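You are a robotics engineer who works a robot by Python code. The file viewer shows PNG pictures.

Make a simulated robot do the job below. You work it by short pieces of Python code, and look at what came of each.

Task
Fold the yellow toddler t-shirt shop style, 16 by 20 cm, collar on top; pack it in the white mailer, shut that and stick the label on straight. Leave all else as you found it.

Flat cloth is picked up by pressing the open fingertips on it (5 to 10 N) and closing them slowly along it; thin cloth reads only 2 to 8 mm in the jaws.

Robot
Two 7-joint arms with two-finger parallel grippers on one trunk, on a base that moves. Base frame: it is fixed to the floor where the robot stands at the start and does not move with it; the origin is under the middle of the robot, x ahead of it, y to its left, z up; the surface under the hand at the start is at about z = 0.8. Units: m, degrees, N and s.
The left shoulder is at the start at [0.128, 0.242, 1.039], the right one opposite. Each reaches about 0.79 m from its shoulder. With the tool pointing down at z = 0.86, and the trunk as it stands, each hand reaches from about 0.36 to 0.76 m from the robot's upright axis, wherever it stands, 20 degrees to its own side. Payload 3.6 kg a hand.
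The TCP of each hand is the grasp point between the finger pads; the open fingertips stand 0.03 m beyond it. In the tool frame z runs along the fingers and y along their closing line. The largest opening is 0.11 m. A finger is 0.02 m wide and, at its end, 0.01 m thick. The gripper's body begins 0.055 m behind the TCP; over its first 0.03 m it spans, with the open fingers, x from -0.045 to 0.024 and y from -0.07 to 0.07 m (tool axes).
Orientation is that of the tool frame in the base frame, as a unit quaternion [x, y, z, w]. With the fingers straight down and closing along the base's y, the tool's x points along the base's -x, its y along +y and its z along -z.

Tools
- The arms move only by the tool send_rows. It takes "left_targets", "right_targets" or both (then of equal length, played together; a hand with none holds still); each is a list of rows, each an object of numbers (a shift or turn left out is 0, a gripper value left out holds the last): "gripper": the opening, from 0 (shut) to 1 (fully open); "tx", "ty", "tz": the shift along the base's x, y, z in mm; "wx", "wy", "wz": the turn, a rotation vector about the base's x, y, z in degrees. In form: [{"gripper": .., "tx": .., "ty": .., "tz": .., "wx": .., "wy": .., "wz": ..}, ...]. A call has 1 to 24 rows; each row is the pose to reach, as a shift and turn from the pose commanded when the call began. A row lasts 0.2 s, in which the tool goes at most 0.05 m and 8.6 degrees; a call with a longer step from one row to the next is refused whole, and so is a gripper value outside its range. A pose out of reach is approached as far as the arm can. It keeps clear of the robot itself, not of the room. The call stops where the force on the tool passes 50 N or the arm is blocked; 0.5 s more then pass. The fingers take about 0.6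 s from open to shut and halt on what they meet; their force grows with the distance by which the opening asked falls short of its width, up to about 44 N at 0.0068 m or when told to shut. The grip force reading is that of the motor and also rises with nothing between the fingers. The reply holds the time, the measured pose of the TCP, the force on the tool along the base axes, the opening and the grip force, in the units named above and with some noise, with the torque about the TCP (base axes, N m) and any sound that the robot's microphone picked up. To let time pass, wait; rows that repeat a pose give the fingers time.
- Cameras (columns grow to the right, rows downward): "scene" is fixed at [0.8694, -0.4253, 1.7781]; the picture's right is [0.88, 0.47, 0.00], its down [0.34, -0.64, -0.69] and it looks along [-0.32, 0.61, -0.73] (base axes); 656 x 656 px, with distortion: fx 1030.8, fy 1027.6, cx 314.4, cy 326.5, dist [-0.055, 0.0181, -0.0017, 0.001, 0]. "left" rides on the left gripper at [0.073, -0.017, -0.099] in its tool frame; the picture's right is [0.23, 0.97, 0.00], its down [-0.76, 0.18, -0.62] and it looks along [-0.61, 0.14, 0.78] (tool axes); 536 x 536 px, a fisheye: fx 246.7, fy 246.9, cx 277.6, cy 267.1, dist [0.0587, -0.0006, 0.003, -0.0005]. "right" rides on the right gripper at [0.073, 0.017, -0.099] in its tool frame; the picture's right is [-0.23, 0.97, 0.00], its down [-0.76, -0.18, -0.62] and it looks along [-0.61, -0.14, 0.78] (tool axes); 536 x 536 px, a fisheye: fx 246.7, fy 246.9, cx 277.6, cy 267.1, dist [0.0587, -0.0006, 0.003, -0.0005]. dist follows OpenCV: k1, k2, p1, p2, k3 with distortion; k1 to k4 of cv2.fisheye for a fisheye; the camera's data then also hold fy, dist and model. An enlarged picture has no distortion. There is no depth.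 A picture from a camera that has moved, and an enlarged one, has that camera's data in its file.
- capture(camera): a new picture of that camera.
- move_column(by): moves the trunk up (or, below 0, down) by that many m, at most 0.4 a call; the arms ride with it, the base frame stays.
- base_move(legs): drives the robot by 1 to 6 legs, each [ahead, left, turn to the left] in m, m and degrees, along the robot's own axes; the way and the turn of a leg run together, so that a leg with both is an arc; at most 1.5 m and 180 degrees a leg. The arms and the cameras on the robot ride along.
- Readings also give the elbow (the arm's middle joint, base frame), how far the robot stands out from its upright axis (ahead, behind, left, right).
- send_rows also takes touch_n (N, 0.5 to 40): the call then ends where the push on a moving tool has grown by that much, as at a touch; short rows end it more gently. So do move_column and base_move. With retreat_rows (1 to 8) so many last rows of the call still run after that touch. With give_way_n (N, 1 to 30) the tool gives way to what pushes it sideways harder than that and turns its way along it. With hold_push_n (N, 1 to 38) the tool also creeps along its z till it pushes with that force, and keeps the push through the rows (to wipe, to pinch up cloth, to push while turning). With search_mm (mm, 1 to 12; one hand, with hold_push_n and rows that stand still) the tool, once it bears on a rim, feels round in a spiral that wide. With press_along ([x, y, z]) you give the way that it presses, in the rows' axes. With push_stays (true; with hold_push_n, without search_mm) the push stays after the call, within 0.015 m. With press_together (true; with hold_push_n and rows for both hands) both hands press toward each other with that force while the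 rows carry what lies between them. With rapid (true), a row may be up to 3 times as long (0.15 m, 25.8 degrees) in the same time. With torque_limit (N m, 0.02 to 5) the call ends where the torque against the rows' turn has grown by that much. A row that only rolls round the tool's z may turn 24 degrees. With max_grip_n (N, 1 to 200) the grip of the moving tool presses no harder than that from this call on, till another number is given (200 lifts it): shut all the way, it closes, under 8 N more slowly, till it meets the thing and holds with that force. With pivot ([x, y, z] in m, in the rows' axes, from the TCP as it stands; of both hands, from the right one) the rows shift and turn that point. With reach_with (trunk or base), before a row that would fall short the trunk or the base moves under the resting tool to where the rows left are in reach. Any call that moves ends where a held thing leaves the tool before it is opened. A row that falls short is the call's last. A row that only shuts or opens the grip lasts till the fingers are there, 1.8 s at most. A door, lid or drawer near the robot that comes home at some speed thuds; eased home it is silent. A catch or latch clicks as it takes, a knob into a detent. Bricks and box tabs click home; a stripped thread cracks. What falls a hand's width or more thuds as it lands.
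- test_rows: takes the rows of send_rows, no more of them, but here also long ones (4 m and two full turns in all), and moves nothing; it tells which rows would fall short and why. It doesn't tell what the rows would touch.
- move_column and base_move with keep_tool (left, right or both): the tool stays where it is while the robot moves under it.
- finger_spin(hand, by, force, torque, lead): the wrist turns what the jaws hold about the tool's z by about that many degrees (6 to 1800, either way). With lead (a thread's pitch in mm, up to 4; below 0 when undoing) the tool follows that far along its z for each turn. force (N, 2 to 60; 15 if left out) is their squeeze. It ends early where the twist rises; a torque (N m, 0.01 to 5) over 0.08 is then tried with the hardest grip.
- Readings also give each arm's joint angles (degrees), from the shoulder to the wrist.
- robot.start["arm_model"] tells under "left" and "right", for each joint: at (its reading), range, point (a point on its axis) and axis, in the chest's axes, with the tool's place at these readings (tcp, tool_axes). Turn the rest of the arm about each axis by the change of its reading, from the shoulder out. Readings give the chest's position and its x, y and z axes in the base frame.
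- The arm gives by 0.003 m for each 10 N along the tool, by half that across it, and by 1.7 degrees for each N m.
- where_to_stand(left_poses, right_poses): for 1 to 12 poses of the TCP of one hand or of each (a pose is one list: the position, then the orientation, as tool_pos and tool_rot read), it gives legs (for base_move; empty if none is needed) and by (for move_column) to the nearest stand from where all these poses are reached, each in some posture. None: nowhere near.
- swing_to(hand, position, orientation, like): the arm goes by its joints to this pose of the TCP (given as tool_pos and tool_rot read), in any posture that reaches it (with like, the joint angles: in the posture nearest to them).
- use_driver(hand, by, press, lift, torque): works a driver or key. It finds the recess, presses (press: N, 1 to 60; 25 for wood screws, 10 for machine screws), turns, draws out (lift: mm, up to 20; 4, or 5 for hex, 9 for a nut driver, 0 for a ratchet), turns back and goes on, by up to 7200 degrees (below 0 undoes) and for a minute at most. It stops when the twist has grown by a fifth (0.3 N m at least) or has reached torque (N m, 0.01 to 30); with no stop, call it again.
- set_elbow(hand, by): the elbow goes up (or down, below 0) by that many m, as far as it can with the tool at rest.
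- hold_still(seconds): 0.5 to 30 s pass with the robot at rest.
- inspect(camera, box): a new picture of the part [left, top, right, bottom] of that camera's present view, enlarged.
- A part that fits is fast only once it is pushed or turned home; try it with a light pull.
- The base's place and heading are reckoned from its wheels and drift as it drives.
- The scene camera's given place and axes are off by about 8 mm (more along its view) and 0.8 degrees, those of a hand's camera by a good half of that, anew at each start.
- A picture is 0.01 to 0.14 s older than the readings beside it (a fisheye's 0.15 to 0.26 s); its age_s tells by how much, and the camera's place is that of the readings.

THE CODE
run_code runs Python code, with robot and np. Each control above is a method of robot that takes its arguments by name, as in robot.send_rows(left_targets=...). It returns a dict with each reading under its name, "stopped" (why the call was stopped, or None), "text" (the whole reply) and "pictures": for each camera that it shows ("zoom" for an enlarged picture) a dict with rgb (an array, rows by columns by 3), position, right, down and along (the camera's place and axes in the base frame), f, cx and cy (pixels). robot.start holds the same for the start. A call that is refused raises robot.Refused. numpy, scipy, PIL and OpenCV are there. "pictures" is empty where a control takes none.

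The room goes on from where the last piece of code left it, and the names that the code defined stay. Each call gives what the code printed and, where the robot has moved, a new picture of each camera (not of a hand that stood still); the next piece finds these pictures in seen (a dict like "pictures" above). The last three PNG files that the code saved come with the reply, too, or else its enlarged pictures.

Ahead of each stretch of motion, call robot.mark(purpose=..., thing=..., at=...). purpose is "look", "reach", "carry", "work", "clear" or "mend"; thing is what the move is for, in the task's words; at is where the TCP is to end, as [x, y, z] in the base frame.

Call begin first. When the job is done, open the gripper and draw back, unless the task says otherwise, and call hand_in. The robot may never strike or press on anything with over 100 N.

Request:
begin()

```text
The code runs in /workdir/runs/start0.
t: 0.0
left_tool_pos: [0.3681, 0.3913, 1.0293]
left_tool_rot: [0.0, 1.0, 0.004, -0.003]
left_ft_force: [0.0, 0.0, 0.0]
left_wrist_torque: [0.0, 0.0, 0.0]
left_width: 0.11
left_gripper_force: 0.0
left_joint angles: [34.6, 134.2, -6.6, 124.2, 161.2, -94.5, 48.5]
left_elbow: [0.093, 0.4679, 1.2532]
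right_tool_pos: [0.4735, 0.0511, 1.0395]
right_tool_rot: [0.002, 1.0, 0.001, -0.002]
right_ft_force: [0.0, 0.0, 0.0]
right_wrist_torque: [0.0, 0.0, 0.0]
right_width: 0.11
right_gripper_force: 0.1
right_joint angles: [136.5, 2.8, -90.7, 82.7, -99.7, 115.6, -137.4]
right_elbow: [0.402, -0.2281, 1.1901]
trunk travel left (down, up): [-0.158, 0.605]
robot x, y, heading: [0.0007, -0.0011, -0.3]
stands out: [0.53, 0.28, 0.54, 0.3]
chest position: [0.1092, 0.0001, 1.0494]
chest axes: [[0.9531, -0.0001, -0.3027], [0.0, 1.0, -0.0002], [0.3027, 0.0002, 0.9531]]
at 0 s; pictures: scene, right, left
```

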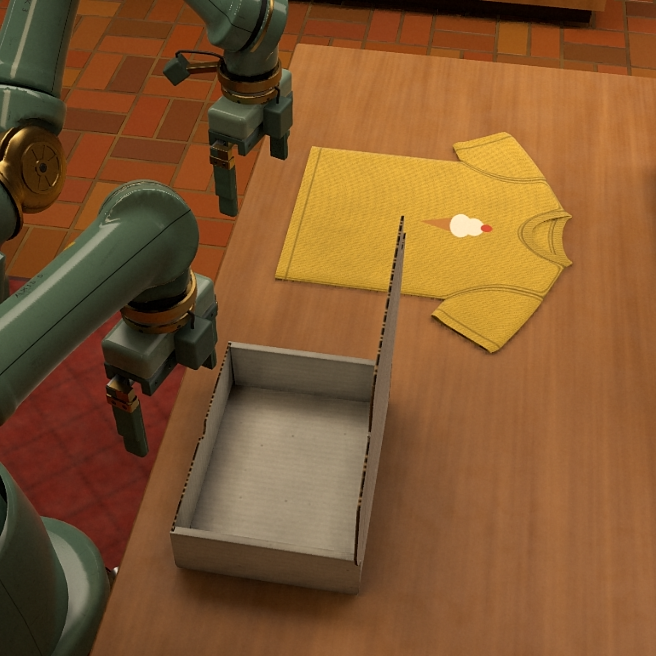

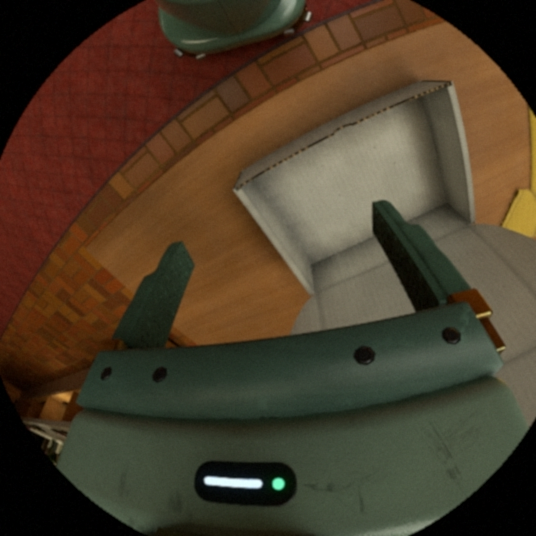

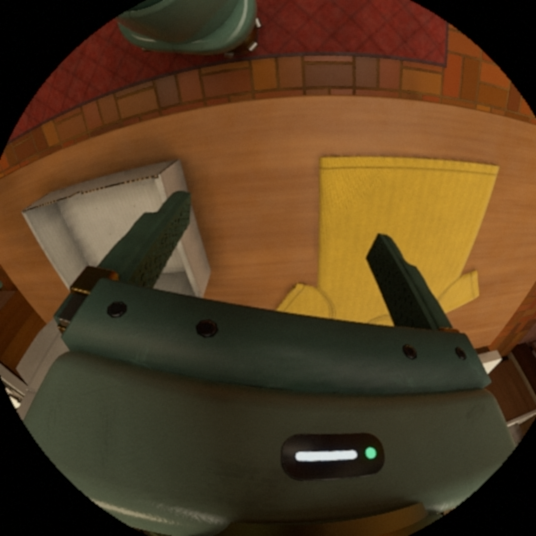

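```python
import os, json
print(os.getcwd(), os.listdir('.'))
S=robot.start
for k,v in S.items():
    if k not in('pictures','text'): print(k, v)
for c,p in S['pictures'].items():
    print(c,{k:(v if k!='rgb' else v.shape) for k,v in p.items()})
from PIL import Image
r=robot.inspect(camera='scene',box=[260,110,600,450])
print(r['text'])
z=r['pictures']['zoom']; print({k:(v if k!='rgb' else v.shape) for k,v in z.items()})
Image.fromarray(z['rgb']).save('a.png')
r=robot.inspect(camera='scene',box=[100,200,500,620])
Image.fromarray(r['pictures']['zoom']['rgb']).save('b.png')
r=robot.inspect(camera='left',box=[400,260,536,440])
Image.fromarray(r['pictures']['zoom']['rgb']).save('c.png')
```

```text
/workdir/runs/start0 ['now.json', '.link', '.new', '.mark', '.shown', 'printed.txt', 'pics']
stopped None
t 0.0
left_tool_pos [0.3681, 0.3913, 1.0293]
left_tool_rot [0.0, 1.0, 0.004, -0.003]
left_ft_force [0.0, 0.0, 0.0]
left_wrist_torque [0.0, 0.0, 0.0]
left_width 0.11
left_gripper_force 0.0
left_joint angles [34.6, 134.2, -6.6, 124.2, 161.2, -94.5, 48.5]
left_elbow [0.093, 0.4679, 1.2532]
right_tool_pos [0.4735, 0.0511, 1.0395]
right_tool_rot [0.002, 1.0, 0.001, -0.002]
right_ft_force [0.0, 0.0, 0.0]
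right_wrist_torque [0.0, 0.0, 0.0]
right_width 0.11
right_gripper_force 0.1
right_joint angles [136.5, 2.8, -90.7, 82.7, -99.7, 115.6, -137.4]
right_elbow [0.402, -0.2281, 1.1901]
trunk travel left (down, up) [-0.158, 0.605]
robot x, y, heading [0.0007, -0.0011, -0.3]
stands out [0.53, 0.28, 0.54, 0.3]
chest position [0.1092, 0.0001, 1.0494]
chest axes [[0.9531, -0.0001, -0.3027], [0.0, 1.0, -0.0002], [0.3027, 0.0002, 0.9531]]
arm_model {'left': {'at': [34.61, 134.16, -6.62, 124.19, 161.22, -94.5, 48.52], 'range': [[-66.0, 170.0], [-23.0, 147.0], [-147.0, 147.0], [2.0, 144.0], [-164.0, 164.0], [-164.0, 164.0], [-172.0, 172.0]], 'point': [[0.0207, 0.1735, -0.0041], [0.0207, 0.2415, -0.0041], [-0.0164, 0.3086, 0.0495], [-0.0777, 0.4676, 0.1892], [0.0133, 0.4552, 0.2194], [0.1969, 0.3893, 0.2368], [0.2132, 0.3898, 0.1842]], 'axis': [[0.0001, -1.0, -0.0002], [0.8227, -0.0001, 0.5685], [0.3962, -0.7172, -0.5733], [0.3102, 0.6922, -0.6516], [-0.9375, 0.3366, -0.0887], [-0.7672, -0.5771, 0.2798], [-0.2975, -0.0083, 0.9547]], 'slides': [False, False, False, False, False, False, False], 'tcp': [0.2534, 0.3909, 0.0554], 'tool_axes': [[-0.9547, 0.0008, -0.2975], [-0.0017, 1.0, 0.0081], [0.2975, 0.0083, -0.9547]]}, 'right': {'at': [136.48, 2.81, -90.68, 82.67, -99.73, 115.58, -137.43], 'range': [[-66.0, 170.0], [-23.0, 147.0], [-147.0, 147.0], [2.0, 144.0], [-164.0, 164.0], [-164.0, 164.0], [-172.0, 172.0]], 'point': [[0.0207, -0.1739, -0.0042], [0.0207, -0.2419, -0.0042], [0.085, -0.2465, 0.0636], [0.2364, -0.2281, 0.2227], [0.268, -0.1425, 0.2546], [0.2934, 0.0502, 0.278], [0.31, 0.0503, 0.2256]], 'axis': [[0.0001, -1.0, -0.0002], [0.7256, 0.0002, -0.6882], [0.6873, -0.0491, 0.7247], [-0.7251, 0.0117, 0.6885], [0.1297, 0.9843, 0.1198], [-0.4063, 0.6409, -0.6513], [0.3006, 0.0018,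 -0.9538]], 'slides': [False, False, False, False, False, False, False], 'tcp': [0.3506, 0.0506, 0.0968], 'tool_axes': [[-0.9538, 0.0039, -0.3006], [0.0032, 1.0, 0.0029], [0.3006, 0.0018, -0.9538]]}}
scene {'position': array([ 0.8694, -0.4253,  1.7781]), 'right': array([0.8843, 0.4669, 0.    ]), 'down': array([ 0.3398, -0.6436, -0.6858]), 'along': array([-0.3202,  0.6065, -0.7278]), 'f': 1030.8, 'cx': 314.4, 'cy': 326.5, 'fy': 1027.6, 'dist': array([-0.055 ,  0.0181, -0.0017,  0.001 ,  0.    ]), 'model': 'radial', 'age_s': 0.043, 'rgb': (656, 656, 3)}
right {'position': array([0.3994, 0.0679, 1.1387]), 'right': array([0.2319, 0.9728, 0.    ]), 'down': array([ 0.7631, -0.1819,  0.6201]), 'along': array([ 0.6033, -0.1438, -0.7845]), 'f': 246.7, 'cx': 277.6, 'cy': 267.1, 'fy': 246.9, 'dist': array([ 0.0587, -0.0006,  0.003 , -0.0005]), 'model': 'fisheye', 'age_s': 0.177, 'rgb': (536, 536, 3)}
left {'position': array([0.2952, 0.3726, 1.1277]), 'right': array([-0.2255,  0.9742,  0.0087]), 'down': array([0.7662, 0.1718, 0.6193]), 'along': array([ 0.6018,  0.1464, -0.7852]), 'f': 246.7, 'cx': 277.6, 'cy': 267.1, 'fy': 246.9, 'dist': array([ 0.0587, -0.0006,  0.003 , -0.0005]), 'model': 'fisheye', 'age_s': 0.212, 'rgb': (536, 536, 3)}
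1.91 times; it has an f, cx and cy of its own
{'position': array([ 0.8694, -0.4253,  1.7781]), 'right': array([0.8843, 0.4669, 0.    ]), 'down': array([ 0.3398, -0.6436, -0.6858]), 'along': array([-0.3202,  0.6065, -0.7278]), 'f': 1973.0, 'cx': 105.5, 'cy': 417.4, 'age_s': 0.043, 'rgb': (656, 656, 3)}
at 0 s; pictures: a.png, b.png, c.png
```

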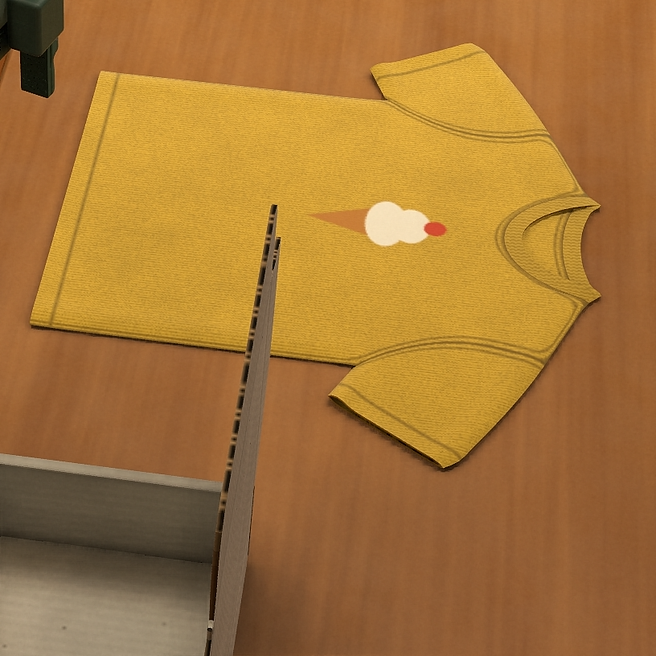

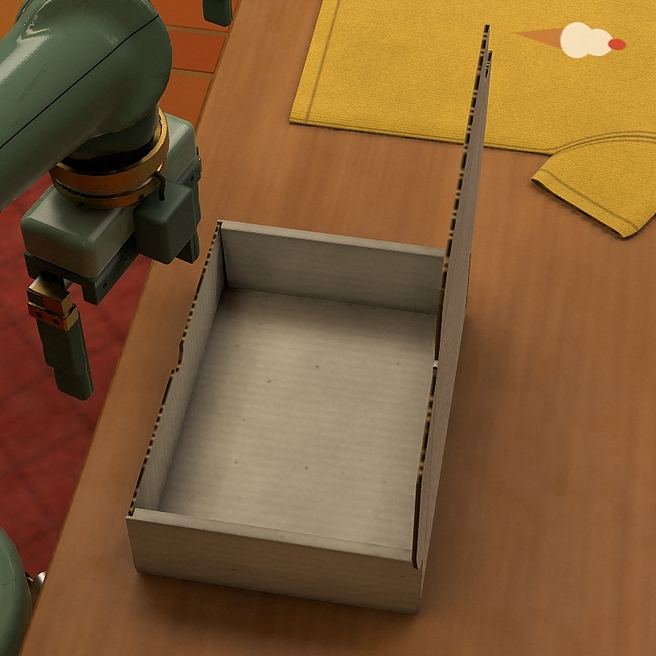

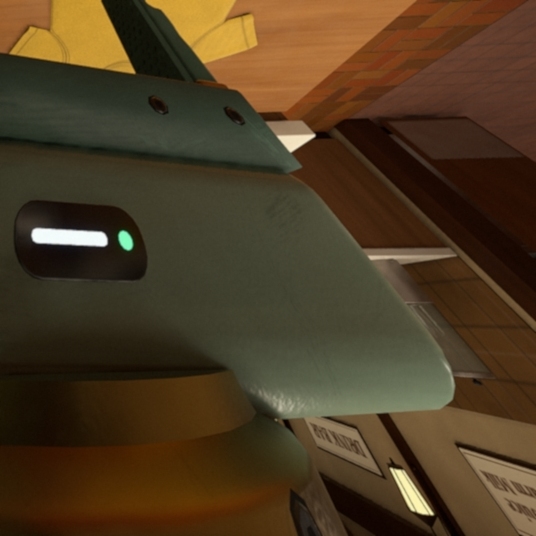

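```python
import cv2
from scipy.spatial.transform import Rotation as Rot
def camR(p): return np.stack([p['right'],p['down'],p['along']]).astype(float)
def proj(p,P):
    P=np.asarray(P,float); sh=P.shape[:-1]
    Q=(P.reshape(-1,3)-p['position'])@camR(p).T
    fx=p['f']; fy=p.get('fy',fx); m=p.get('model')
    if m=='fisheye':
        r=np.hypot(Q[:,0],Q[:,1]); th=np.arctan2(r,Q[:,2]); k=p['dist']
        td=th*(1+k[0]*th**2+k[1]*th**4+k[2]*th**6+k[3]*th**8)
        x=Q[:,0]/np.maximum(r,1e-9)*td; y=Q[:,1]/np.maximum(r,1e-9)*td
    else:
        x=Q[:,0]/Q[:,2]; y=Q[:,1]/Q[:,2]
        if m=='radial':
            k1,k2,p1,p2,k3=p['dist']; r2=x*x+y*y; s=1+k1*r2+k2*r2**2+k3*r2**3
            x,y=x*s+2*p1*x*y+p2*(r2+2*x*x), y*s+p1*(r2+2*y*y)+2*p2*x*y
    return np.stack([fx*x+p['cx'],fy*y+p['cy']],-1).reshape(*sh,2)
def ray(p,uv):
    fx=p['f']; fy=p.get('fy',fx); m=p.get('model')
    x=(uv[0]-p['cx'])/fx; y=(uv[1]-p['cy'])/fy
    if m=='fisheye':
        td=np.hypot(x,y); th=td; k=p['dist']
        for _ in range(30): th=td/(1+k[0]*th**2+k[1]*th**4+k[2]*th**6+k[3]*th**8)
        d=np.array([x/td*np.sin(th),y/td*np.sin(th),np.cos(th)])
    else:
        if m=='radial':
            K=np.array([[fx,0,p['cx']],[0,fy,p['cy']],[0,0,1]])
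            x,y=cv2.undistortPoints(np.array([[uv]],float),K,np.array(p['dist']))[0,0]
        d=np.array([x,y,1.])
    d=d@camR(p); return d/np.linalg.norm(d)
def onz(p,uv,z):
    d=ray(p,uv); return p['position']+d*(z-p['position'][2])/d[2]
def tri(*obs):
    A=np.zeros((3,3)); b=np.zeros(3)
    for p,uv in obs:
        d=ray(p,uv); M=np.eye(3)-np.outer(d,d); A+=M; b+=M@p['position']
    X=np.linalg.solve(A,b)
    return X,[float(np.linalg.norm(np.cross(ray(p,uv),X-p['position']))) for p,uv in obs]
def top(p,z,xr,yr,ppm=1500,grid=0.05,name=None):
    # image up = +x, image left = +y
    H=int((xr[1]-xr[0])*ppm); W=int((yr[1]-yr[0])*ppm)
    xs=xr[1]-(np.arange(H)+.5)/ppm; ys=yr[1]-(np.arange(W)+.5)/ppm
    X,Y=np.meshgrid(xs,ys,indexing='ij')
    uv=proj(p,np.stack([X,Y,np.full_like(X,z)],-1)).astype(np.float32)
    im=cv2.remap(p['rgb'],uv[...,0],uv[...,1],cv2.INTER_CUBIC)
    if grid:
        o=im.copy()
        for x in np.arange(np.ceil(xr[0]/grid)*grid,xr[1],grid):
            r=int((xr[1]-x)*ppm); cv2.line(o,(0,r),(W,r),(0,255,255),1); cv2.putText(im,'%.2f'%x,(2,r-2),0,.4,(255,255,255),1);cv2.putText(o,'%.2f'%x,(2,r-2),0,.4,(255,255,255),1)
        for y in np.arange(np.ceil(yr[0]/grid)*grid,yr[1],grid):
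            c=int((yr[1]-y)*ppm); cv2.line(o,(c,0),(c,H),(0,255,255),1); cv2.putText(im,'%.2f'%y,(c+2,12),0,.4,(255,255,255),1);cv2.putText(o,'%.2f'%y,(c+2,12),0,.4,(255,255,255),1)
        im=cv2.addWeighted(im,.7,o,.3,0)
    if name: Image.fromarray(im).save(name)
    return im
P0=S['pictures']
np.set_printoptions(precision=4,suppress=True)
print(tri((P0['scene'],(277,277)),(P0['left'],(321,156))))
print(tri((P0['scene'],(312,147)),(P0['left'],(498,166))))
print(tri((P0['scene'],(432,316)),(P0['left'],(299,284)),(P0['right'],(520,189))))
print('box fl',tri((P0['scene'],(230,343)),(P0['left'],(180,160)),(P0['right'],(451,81))))
print('box fr',tri((P0['scene'],(171,531)),(P0['left'],(24,211)),(P0['right'],(234,189))))
top(P0['scene'],0.8,(0.2,0.95),(-0.2,0.9),900,name='a.png')
top(P0['left'],0.8,(0.1,1.2),(-0.4,1.2),600,grid=.1,name='b.png')
top(P0['right'],0.8,(0.1,1.2),(-0.8,0.8),600,grid=.1,name='c.png')
```

```text
(array([0.3521, 0.4464, 0.8028]), [0.0005478788263477002, 0.0005478788263475092])
(array([0.2657, 0.7123, 0.8182]), [0.002576034768324203, 0.0025760347683241214])
(array([0.5733, 0.4745, 0.8072]), [0.004476062328752788, 0.004677503593016471, 0.007283159168736342])
box fl (array([0.389 , 0.2765, 0.8462]), [0.007096083813528557, 0.007338295977369568, 0.013207261076023921])
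box fr (array([0.4787, 0.0043, 0.8677]), [0.005707406497980604, 0.00787496123100498, 0.00948561997124572])
at 0 s; pictures: a.png, b.png, c.png
```

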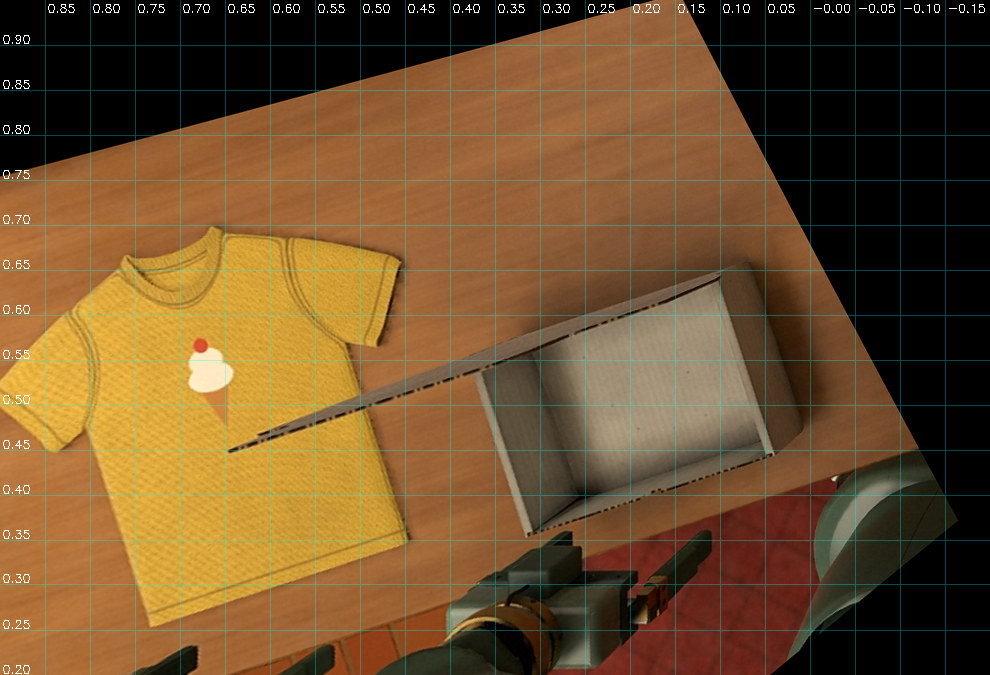

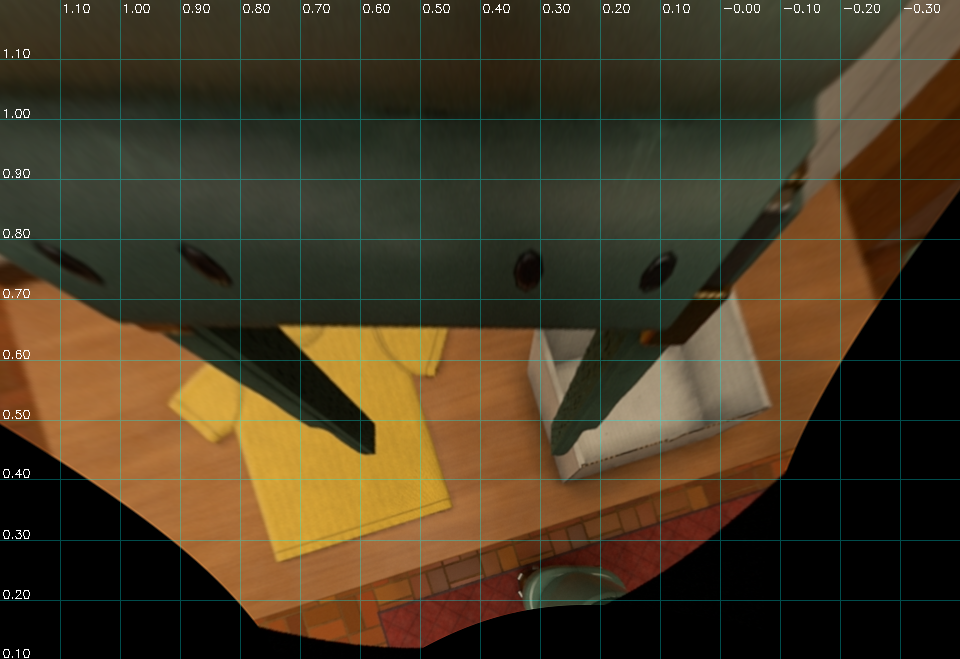

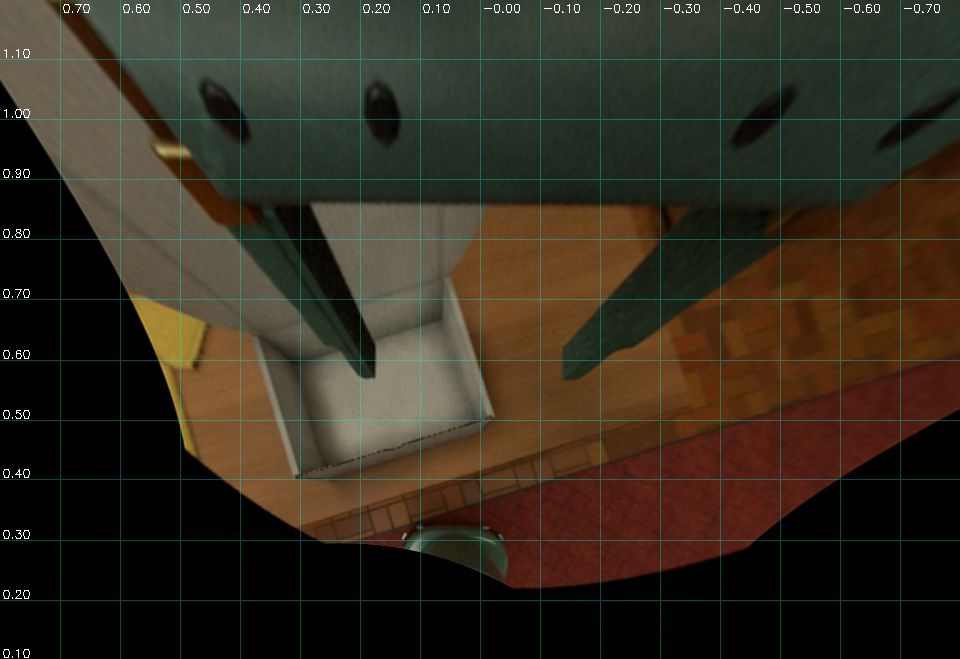

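```python
def zoom(cam,box,name=None):
    z=robot.inspect(camera=cam,box=box)['pictures']['zoom']
    if name: Image.fromarray(z['rgb']).save(name)
    return z
z1=zoom('scene',[490,185,600,295],'a.png')
z2=zoom('scene',[410,260,520,370],'b.png')
z3=zoom('right',[250,130,536,416],'c.png')
print(onz(P0['scene'],(655,170),.8), ray(P0['left'],(490,360)))
```

```text
[0.7463 0.9252 0.8   ] [ 0.454   0.8424 -0.2903]
at 0 s; pictures: a.png, b.png, c.png
```

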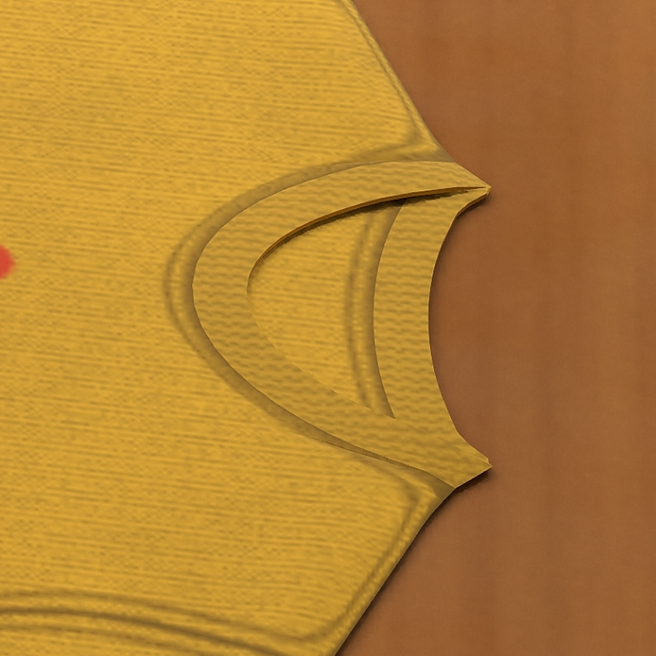

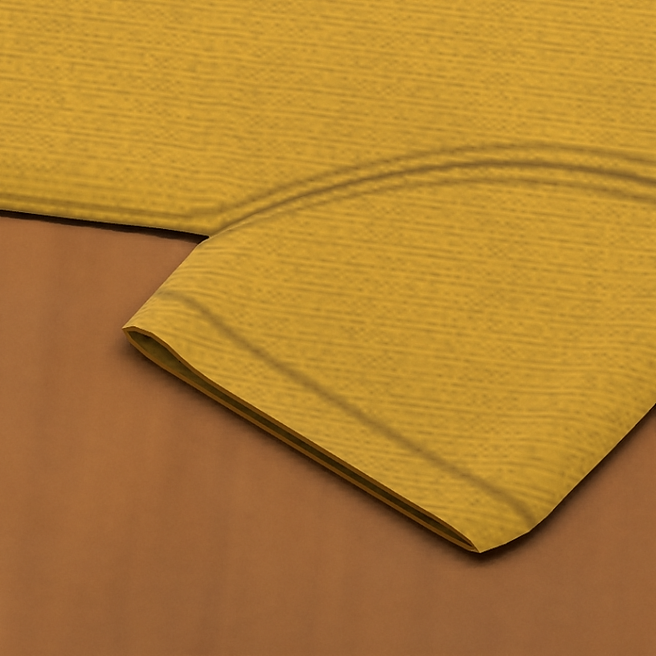

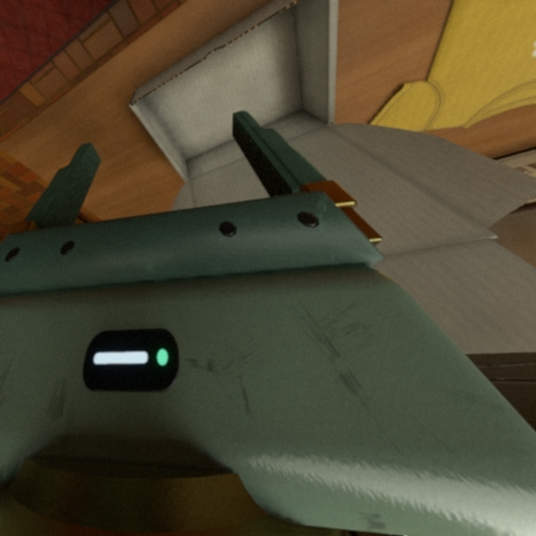

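```python
zb=zoom('scene',[160,330,420,600])
zb1=zoom('scene',[160,490,270,600],'a.png')
zb2=zoom('scene',[310,490,420,600],'b.png')
zb3=zoom('scene',[330,200,470,340],'c.png')
```

```text
at 0 s; pictures: a.png, b.png, c.png
```

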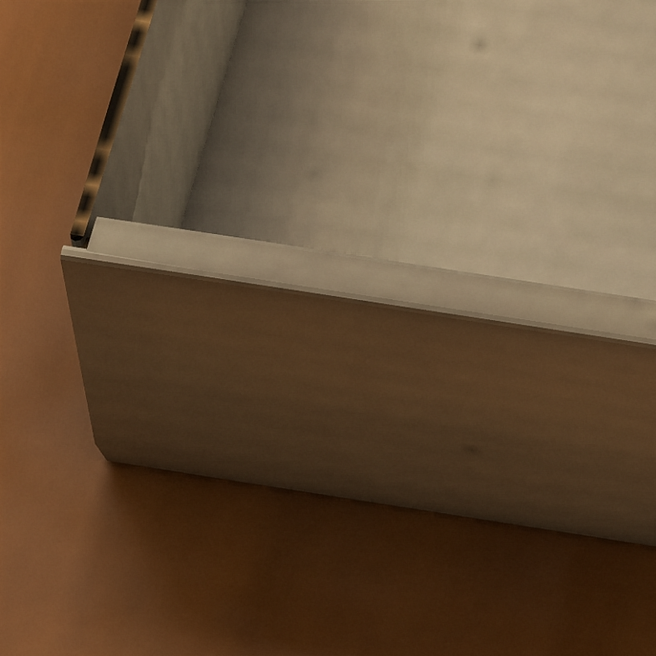

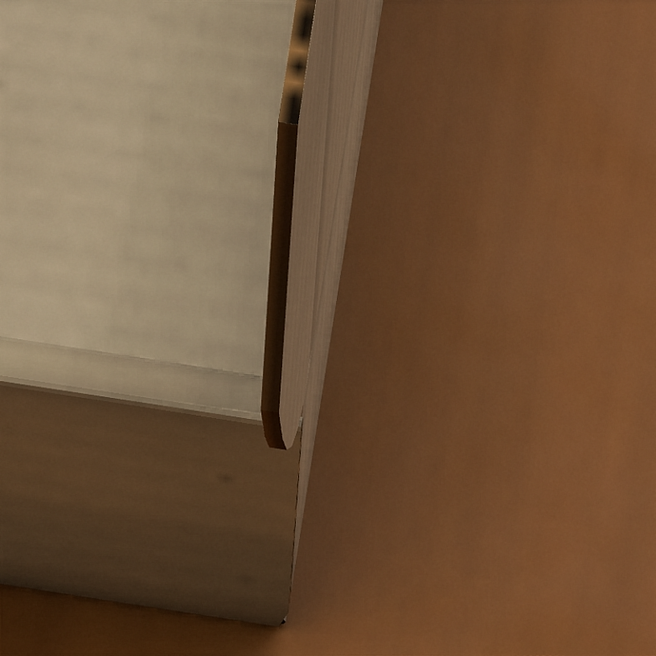

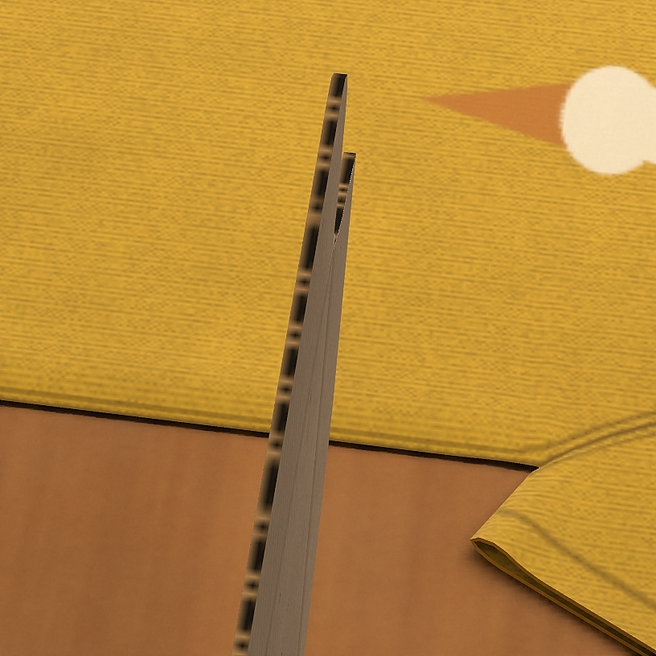

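```python
zb4=zoom('scene',[200,320,310,430],'a.png')
zb5=zoom('scene',[310,340,450,480],'b.png')
def planeview(p,O,ex,ey,xr,yr,ppm=1500,grid=.05,name=None):
    W=int((xr[1]-xr[0])*ppm); H=int((yr[1]-yr[0])*ppm)
    xs=xr[0]+(np.arange(W)+.5)/ppm; ys=yr[1]-(np.arange(H)+.5)/ppm
    Y,X=np.meshgrid(ys,xs,indexing='ij')
    Pw=np.asarray(O)+X[...,None]*np.asarray(ex)+Y[...,None]*np.asarray(ey)
    uv=proj(p,Pw).astype(np.float32)
    im=cv2.remap(p['rgb'],uv[...,0],uv[...,1],cv2.INTER_CUBIC)
    if p.get('model')!='fisheye':
        im[((Pw-p['position'])@p['along'])<0]=0
    if grid:
        o=im.copy()
        for y in np.arange(np.ceil(yr[0]/grid)*grid,yr[1],grid):
            r=int((yr[1]-y)*ppm); cv2.line(o,(0,r),(W,r),(0,255,255),1)
            for q in(im,o): cv2.putText(q,'%.2f'%y,(2,r-2),0,.4,(255,255,255),1)
        for x in np.arange(np.ceil(xr[0]/grid)*grid,xr[1],grid):
            c=int((x-xr[0])*ppm); cv2.line(o,(c,0),(c,H),(0,255,255),1)
            for q in(im,o): cv2.putText(q,'%.2f'%x,(c+2,12),0,.4,(255,255,255),1)
        im=cv2.addWeighted(im,.72,o,.28,0)
    if name: Image.fromarray(im).save(name)
    return im
for n,uv in dict(FRb=(176,566),BRb=(359,593)).items(): print(n,onz(P0['scene'],uv,.8))
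for zz in (.86,.865,.87):
  print(zz,[onz(P0['scene'],uv,zz)[:2] for uv in [(171,531),(230,343),(377,361),(356,561)]])
a=np.radians(17.5); U=np.array([np.cos(a),np.sin(a),0]); V=np.array([-np.sin(a),np.cos(a),0]); Z=np.array([0,0,1.])
planeview(P0['right'],U*0.655,-V,Z,(-0.3,0.3),(0.78,1.2),name='c.png');
```

```text
FRb [0.4732 0.0069 0.8   ]
BRb [0.6609 0.0699 0.8   ]
0.86 [array([0.4704, 0.0126]), array([0.3883, 0.268 ]), array([0.5575, 0.3246]), array([0.6551, 0.0705])]
0.865 [array([0.4726, 0.0102]), array([0.3909, 0.2642]), array([0.5592, 0.3205]), array([0.6563, 0.0678])]
0.87 [array([0.4748, 0.0079]), array([0.3935, 0.2604]), array([0.5609, 0.3164]), array([0.6574, 0.0651])]
at 0 s; pictures: a.png, b.png, c.png
```

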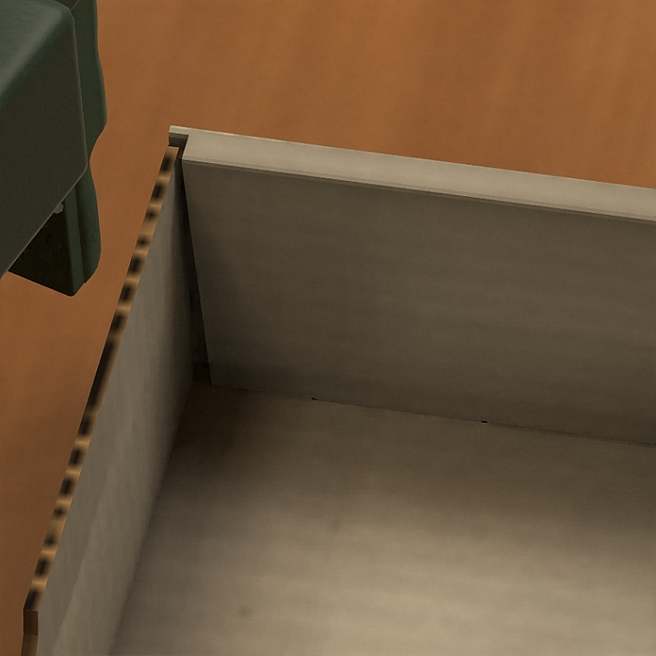

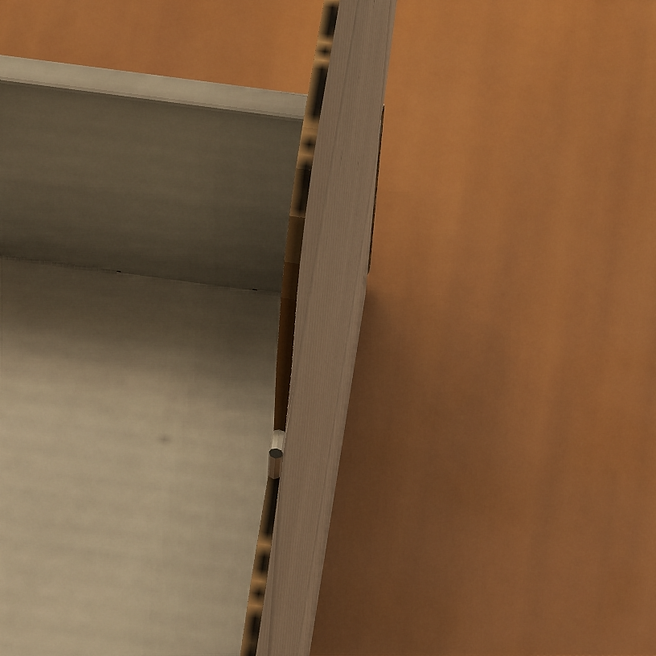

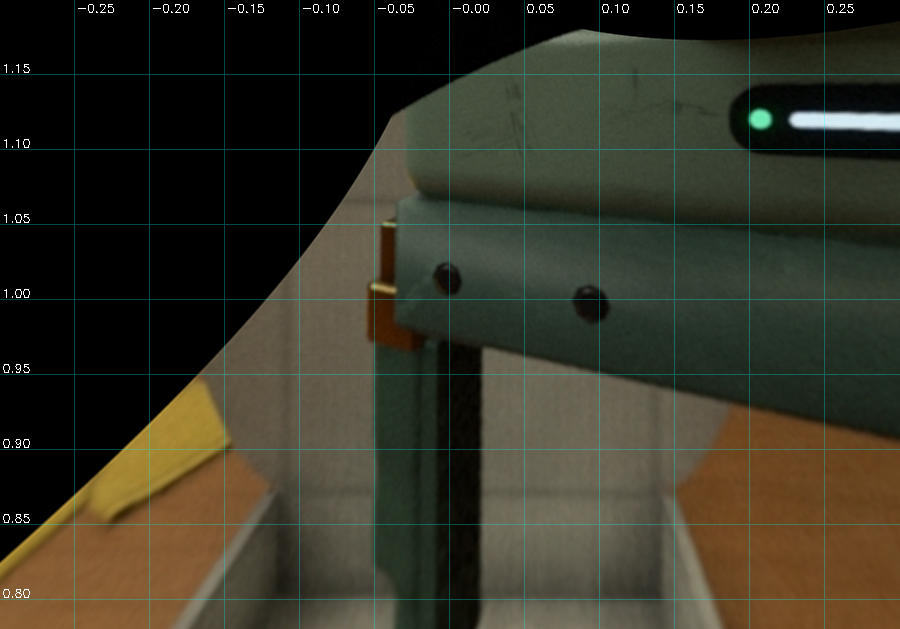

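```python
zr=zoom('right',[376,200,536,440],'a.png')
planeview(zr,U*0.655,-V,Z,(-0.3,0.3),(0.78,1.2),name='b.png');
zl=zoom('left',[0,250,130,450],'c.png')
```

```text
at 0 s; pictures: a.png, b.png, c.png
```

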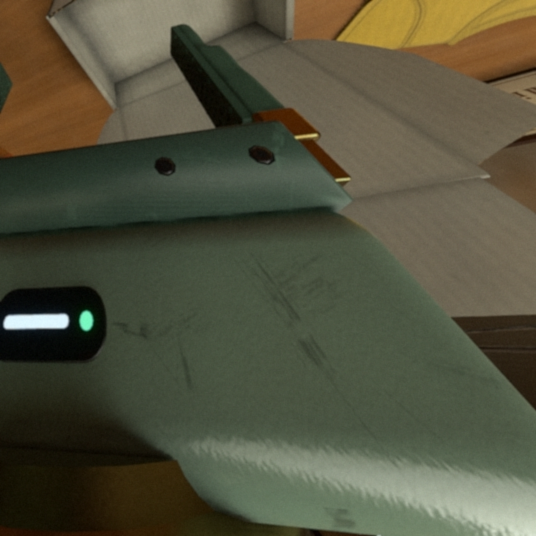

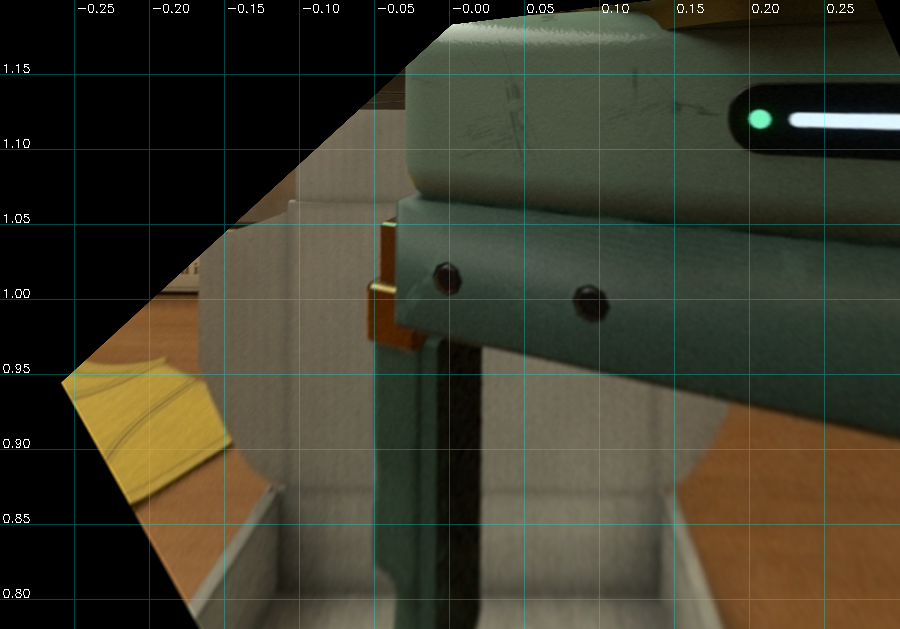

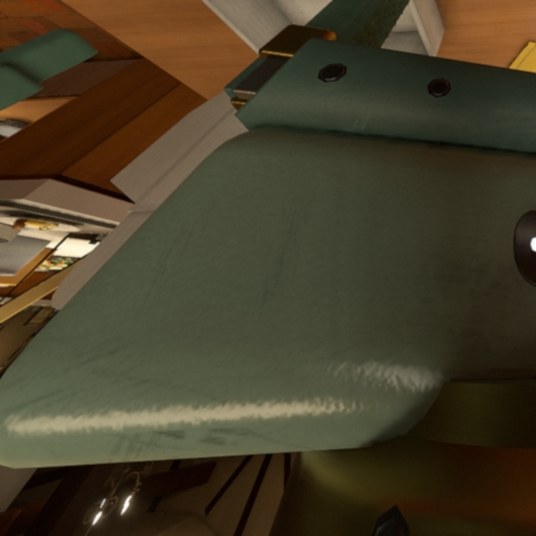

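```python
Pp=U*0.655+V*0.19+Z*1.01
uv=proj(P0['right'],Pp); print(uv)
d=Pp-P0['right']['position']; 
for zz in(.8,.85): print(P0['right']['position']+d*(zz-1.1387)/d[2])
zr2=zoom('right',[446,200,536,290],'a.png')
zl2=zoom('left',[446,310,536,400],'b.png')
zs=zoom('scene',[546,80,656,260],'c.png')
```

```text
[580.5414 260.0465]
[0.8419 0.8844 0.8   ]
[0.7766 0.7639 0.85  ]
at 0 s; pictures: a.png, b.png, c.png
```

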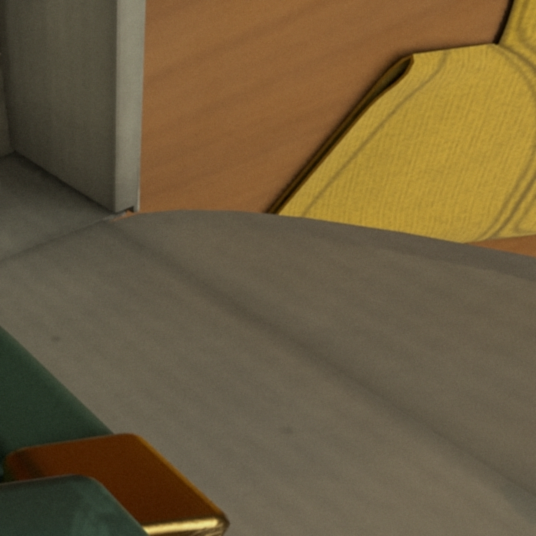

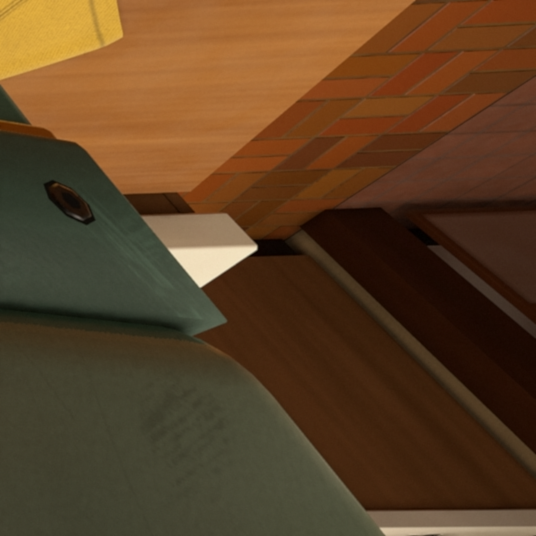

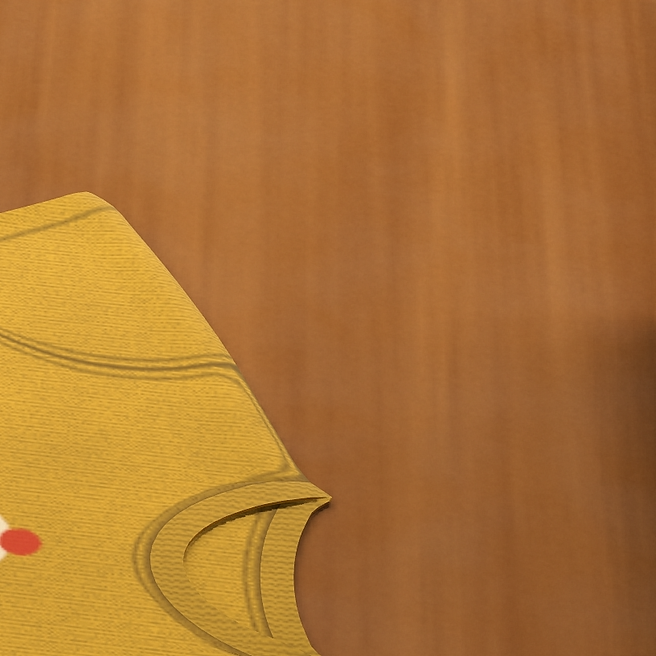

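```python
for i,b in enumerate([[476,130,536,400],[506,160,536,340],[440,100,536,440]]):
    try:
        z=zoom('right',b,'abc'[i]+'.png'); print(z['f'],z['along'])
    except Exception as e: print(e)
```

```text
294.9 [ 0.6033 -0.1438 -0.7845]
474.8 [ 0.6033 -0.1438 -0.7845]
124.9 [ 0.6033 -0.1438 -0.7845]
at 0 s; pictures: a.png, b.png, c.png
```

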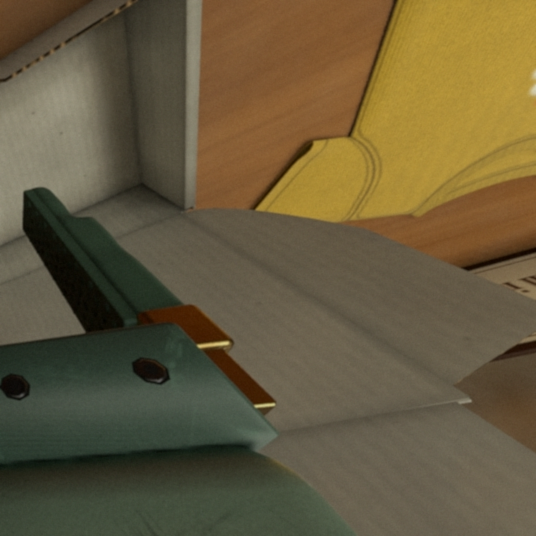

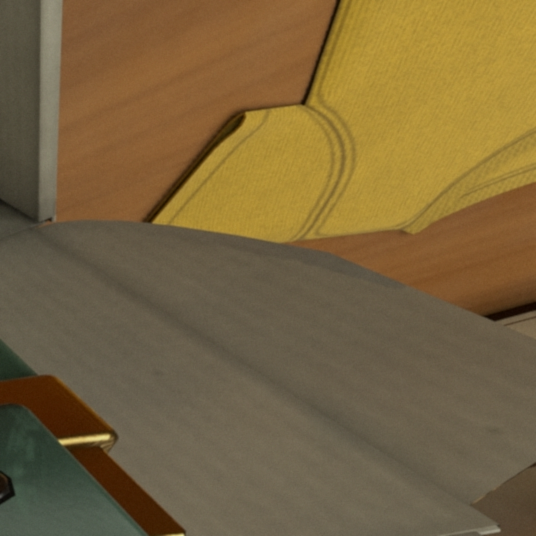

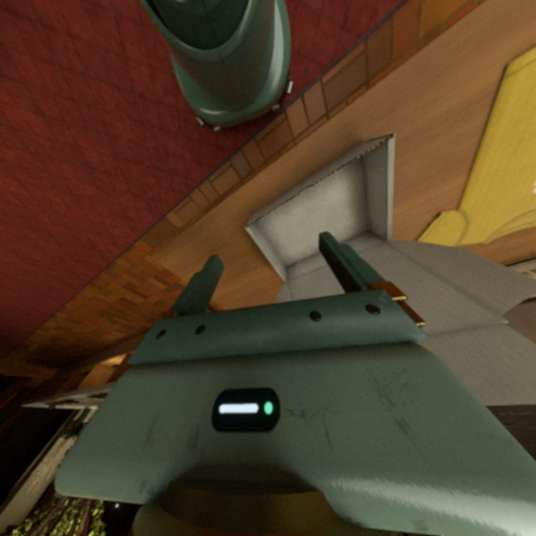

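```python
sc=P0['scene']
e=[onz(sc,uv,.8) for uv in [(298,44),(92,654),(655,78)]]
print(e, np.degrees(np.arctan2(*(e[0]-e[1])[[1,0]]))-90, np.degrees(np.arctan2(*(e[2]-e[0])[[1,0]])))
def T(P): P=np.asarray(P); return np.stack([P@U,P@V,P[...,2]],-1)
def Wd(p): p=np.asarray(p,float); return p[...,0:1]*U+p[...,1:2]*V+p[...,2:3]*Z
print([T(x) for x in e])
zs=zoom('scene',[265,100,595,430])
def tv(p,z,ur,vr,ppm=1500,grid=.05,name=None):
    # view from above, up=+u, right=-v ; labels on top are -v
    return planeview(p,Z*z,-V,U,(-vr[1],-vr[0]),ur,ppm,grid,name)
tv(zs,.803,(.42,.92),(.2,.75),1800,name='a.png')
zl=zoom('left',[270,130,510,370]); tv(zl,.803,(.42,.92),(.2,.75),1800,name='b.png')
zb=zoom('right',[130,0,330,120],'c.png')
print('base',tri((P0['right'],(180,54)),(P0['left'],(160,52))))
for zz in (0.02,.1,.2,.3): print(zz,onz(P0['right'],(240,46),zz),onz(P0['left'],(190,53),zz))
```

```text
[array([0.0923, 0.9843, 0.8   ]), array([ 0.4533, -0.1186,  0.8   ]), array([0.6799, 1.1762, 0.8   ])] 18.12755881420857 18.08433830935493
[array([0.384, 0.911, 0.8  ]), array([ 0.3967, -0.2494,  0.8   ]), array([1.0021, 0.9173, 0.8   ])]
base (array([ 0.1029, -0.2689, -0.1549]), [0.0660340800329595, 0.06603408003295952])
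0.02 [ 0.1524 -0.0247  0.02  ] [ 0.1664 -0.0042  0.02  ]
0.1 [ 0.1701 -0.018   0.1   ] [0.1757 0.023  0.1   ]
0.2 [ 0.1921 -0.0098  0.2   ] [0.1873 0.057  0.2   ]
0.3 [ 0.2142 -0.0015  0.3   ] [0.199 0.091 0.3  ]
at 0 s; pictures: a.png, b.png, c.png
```

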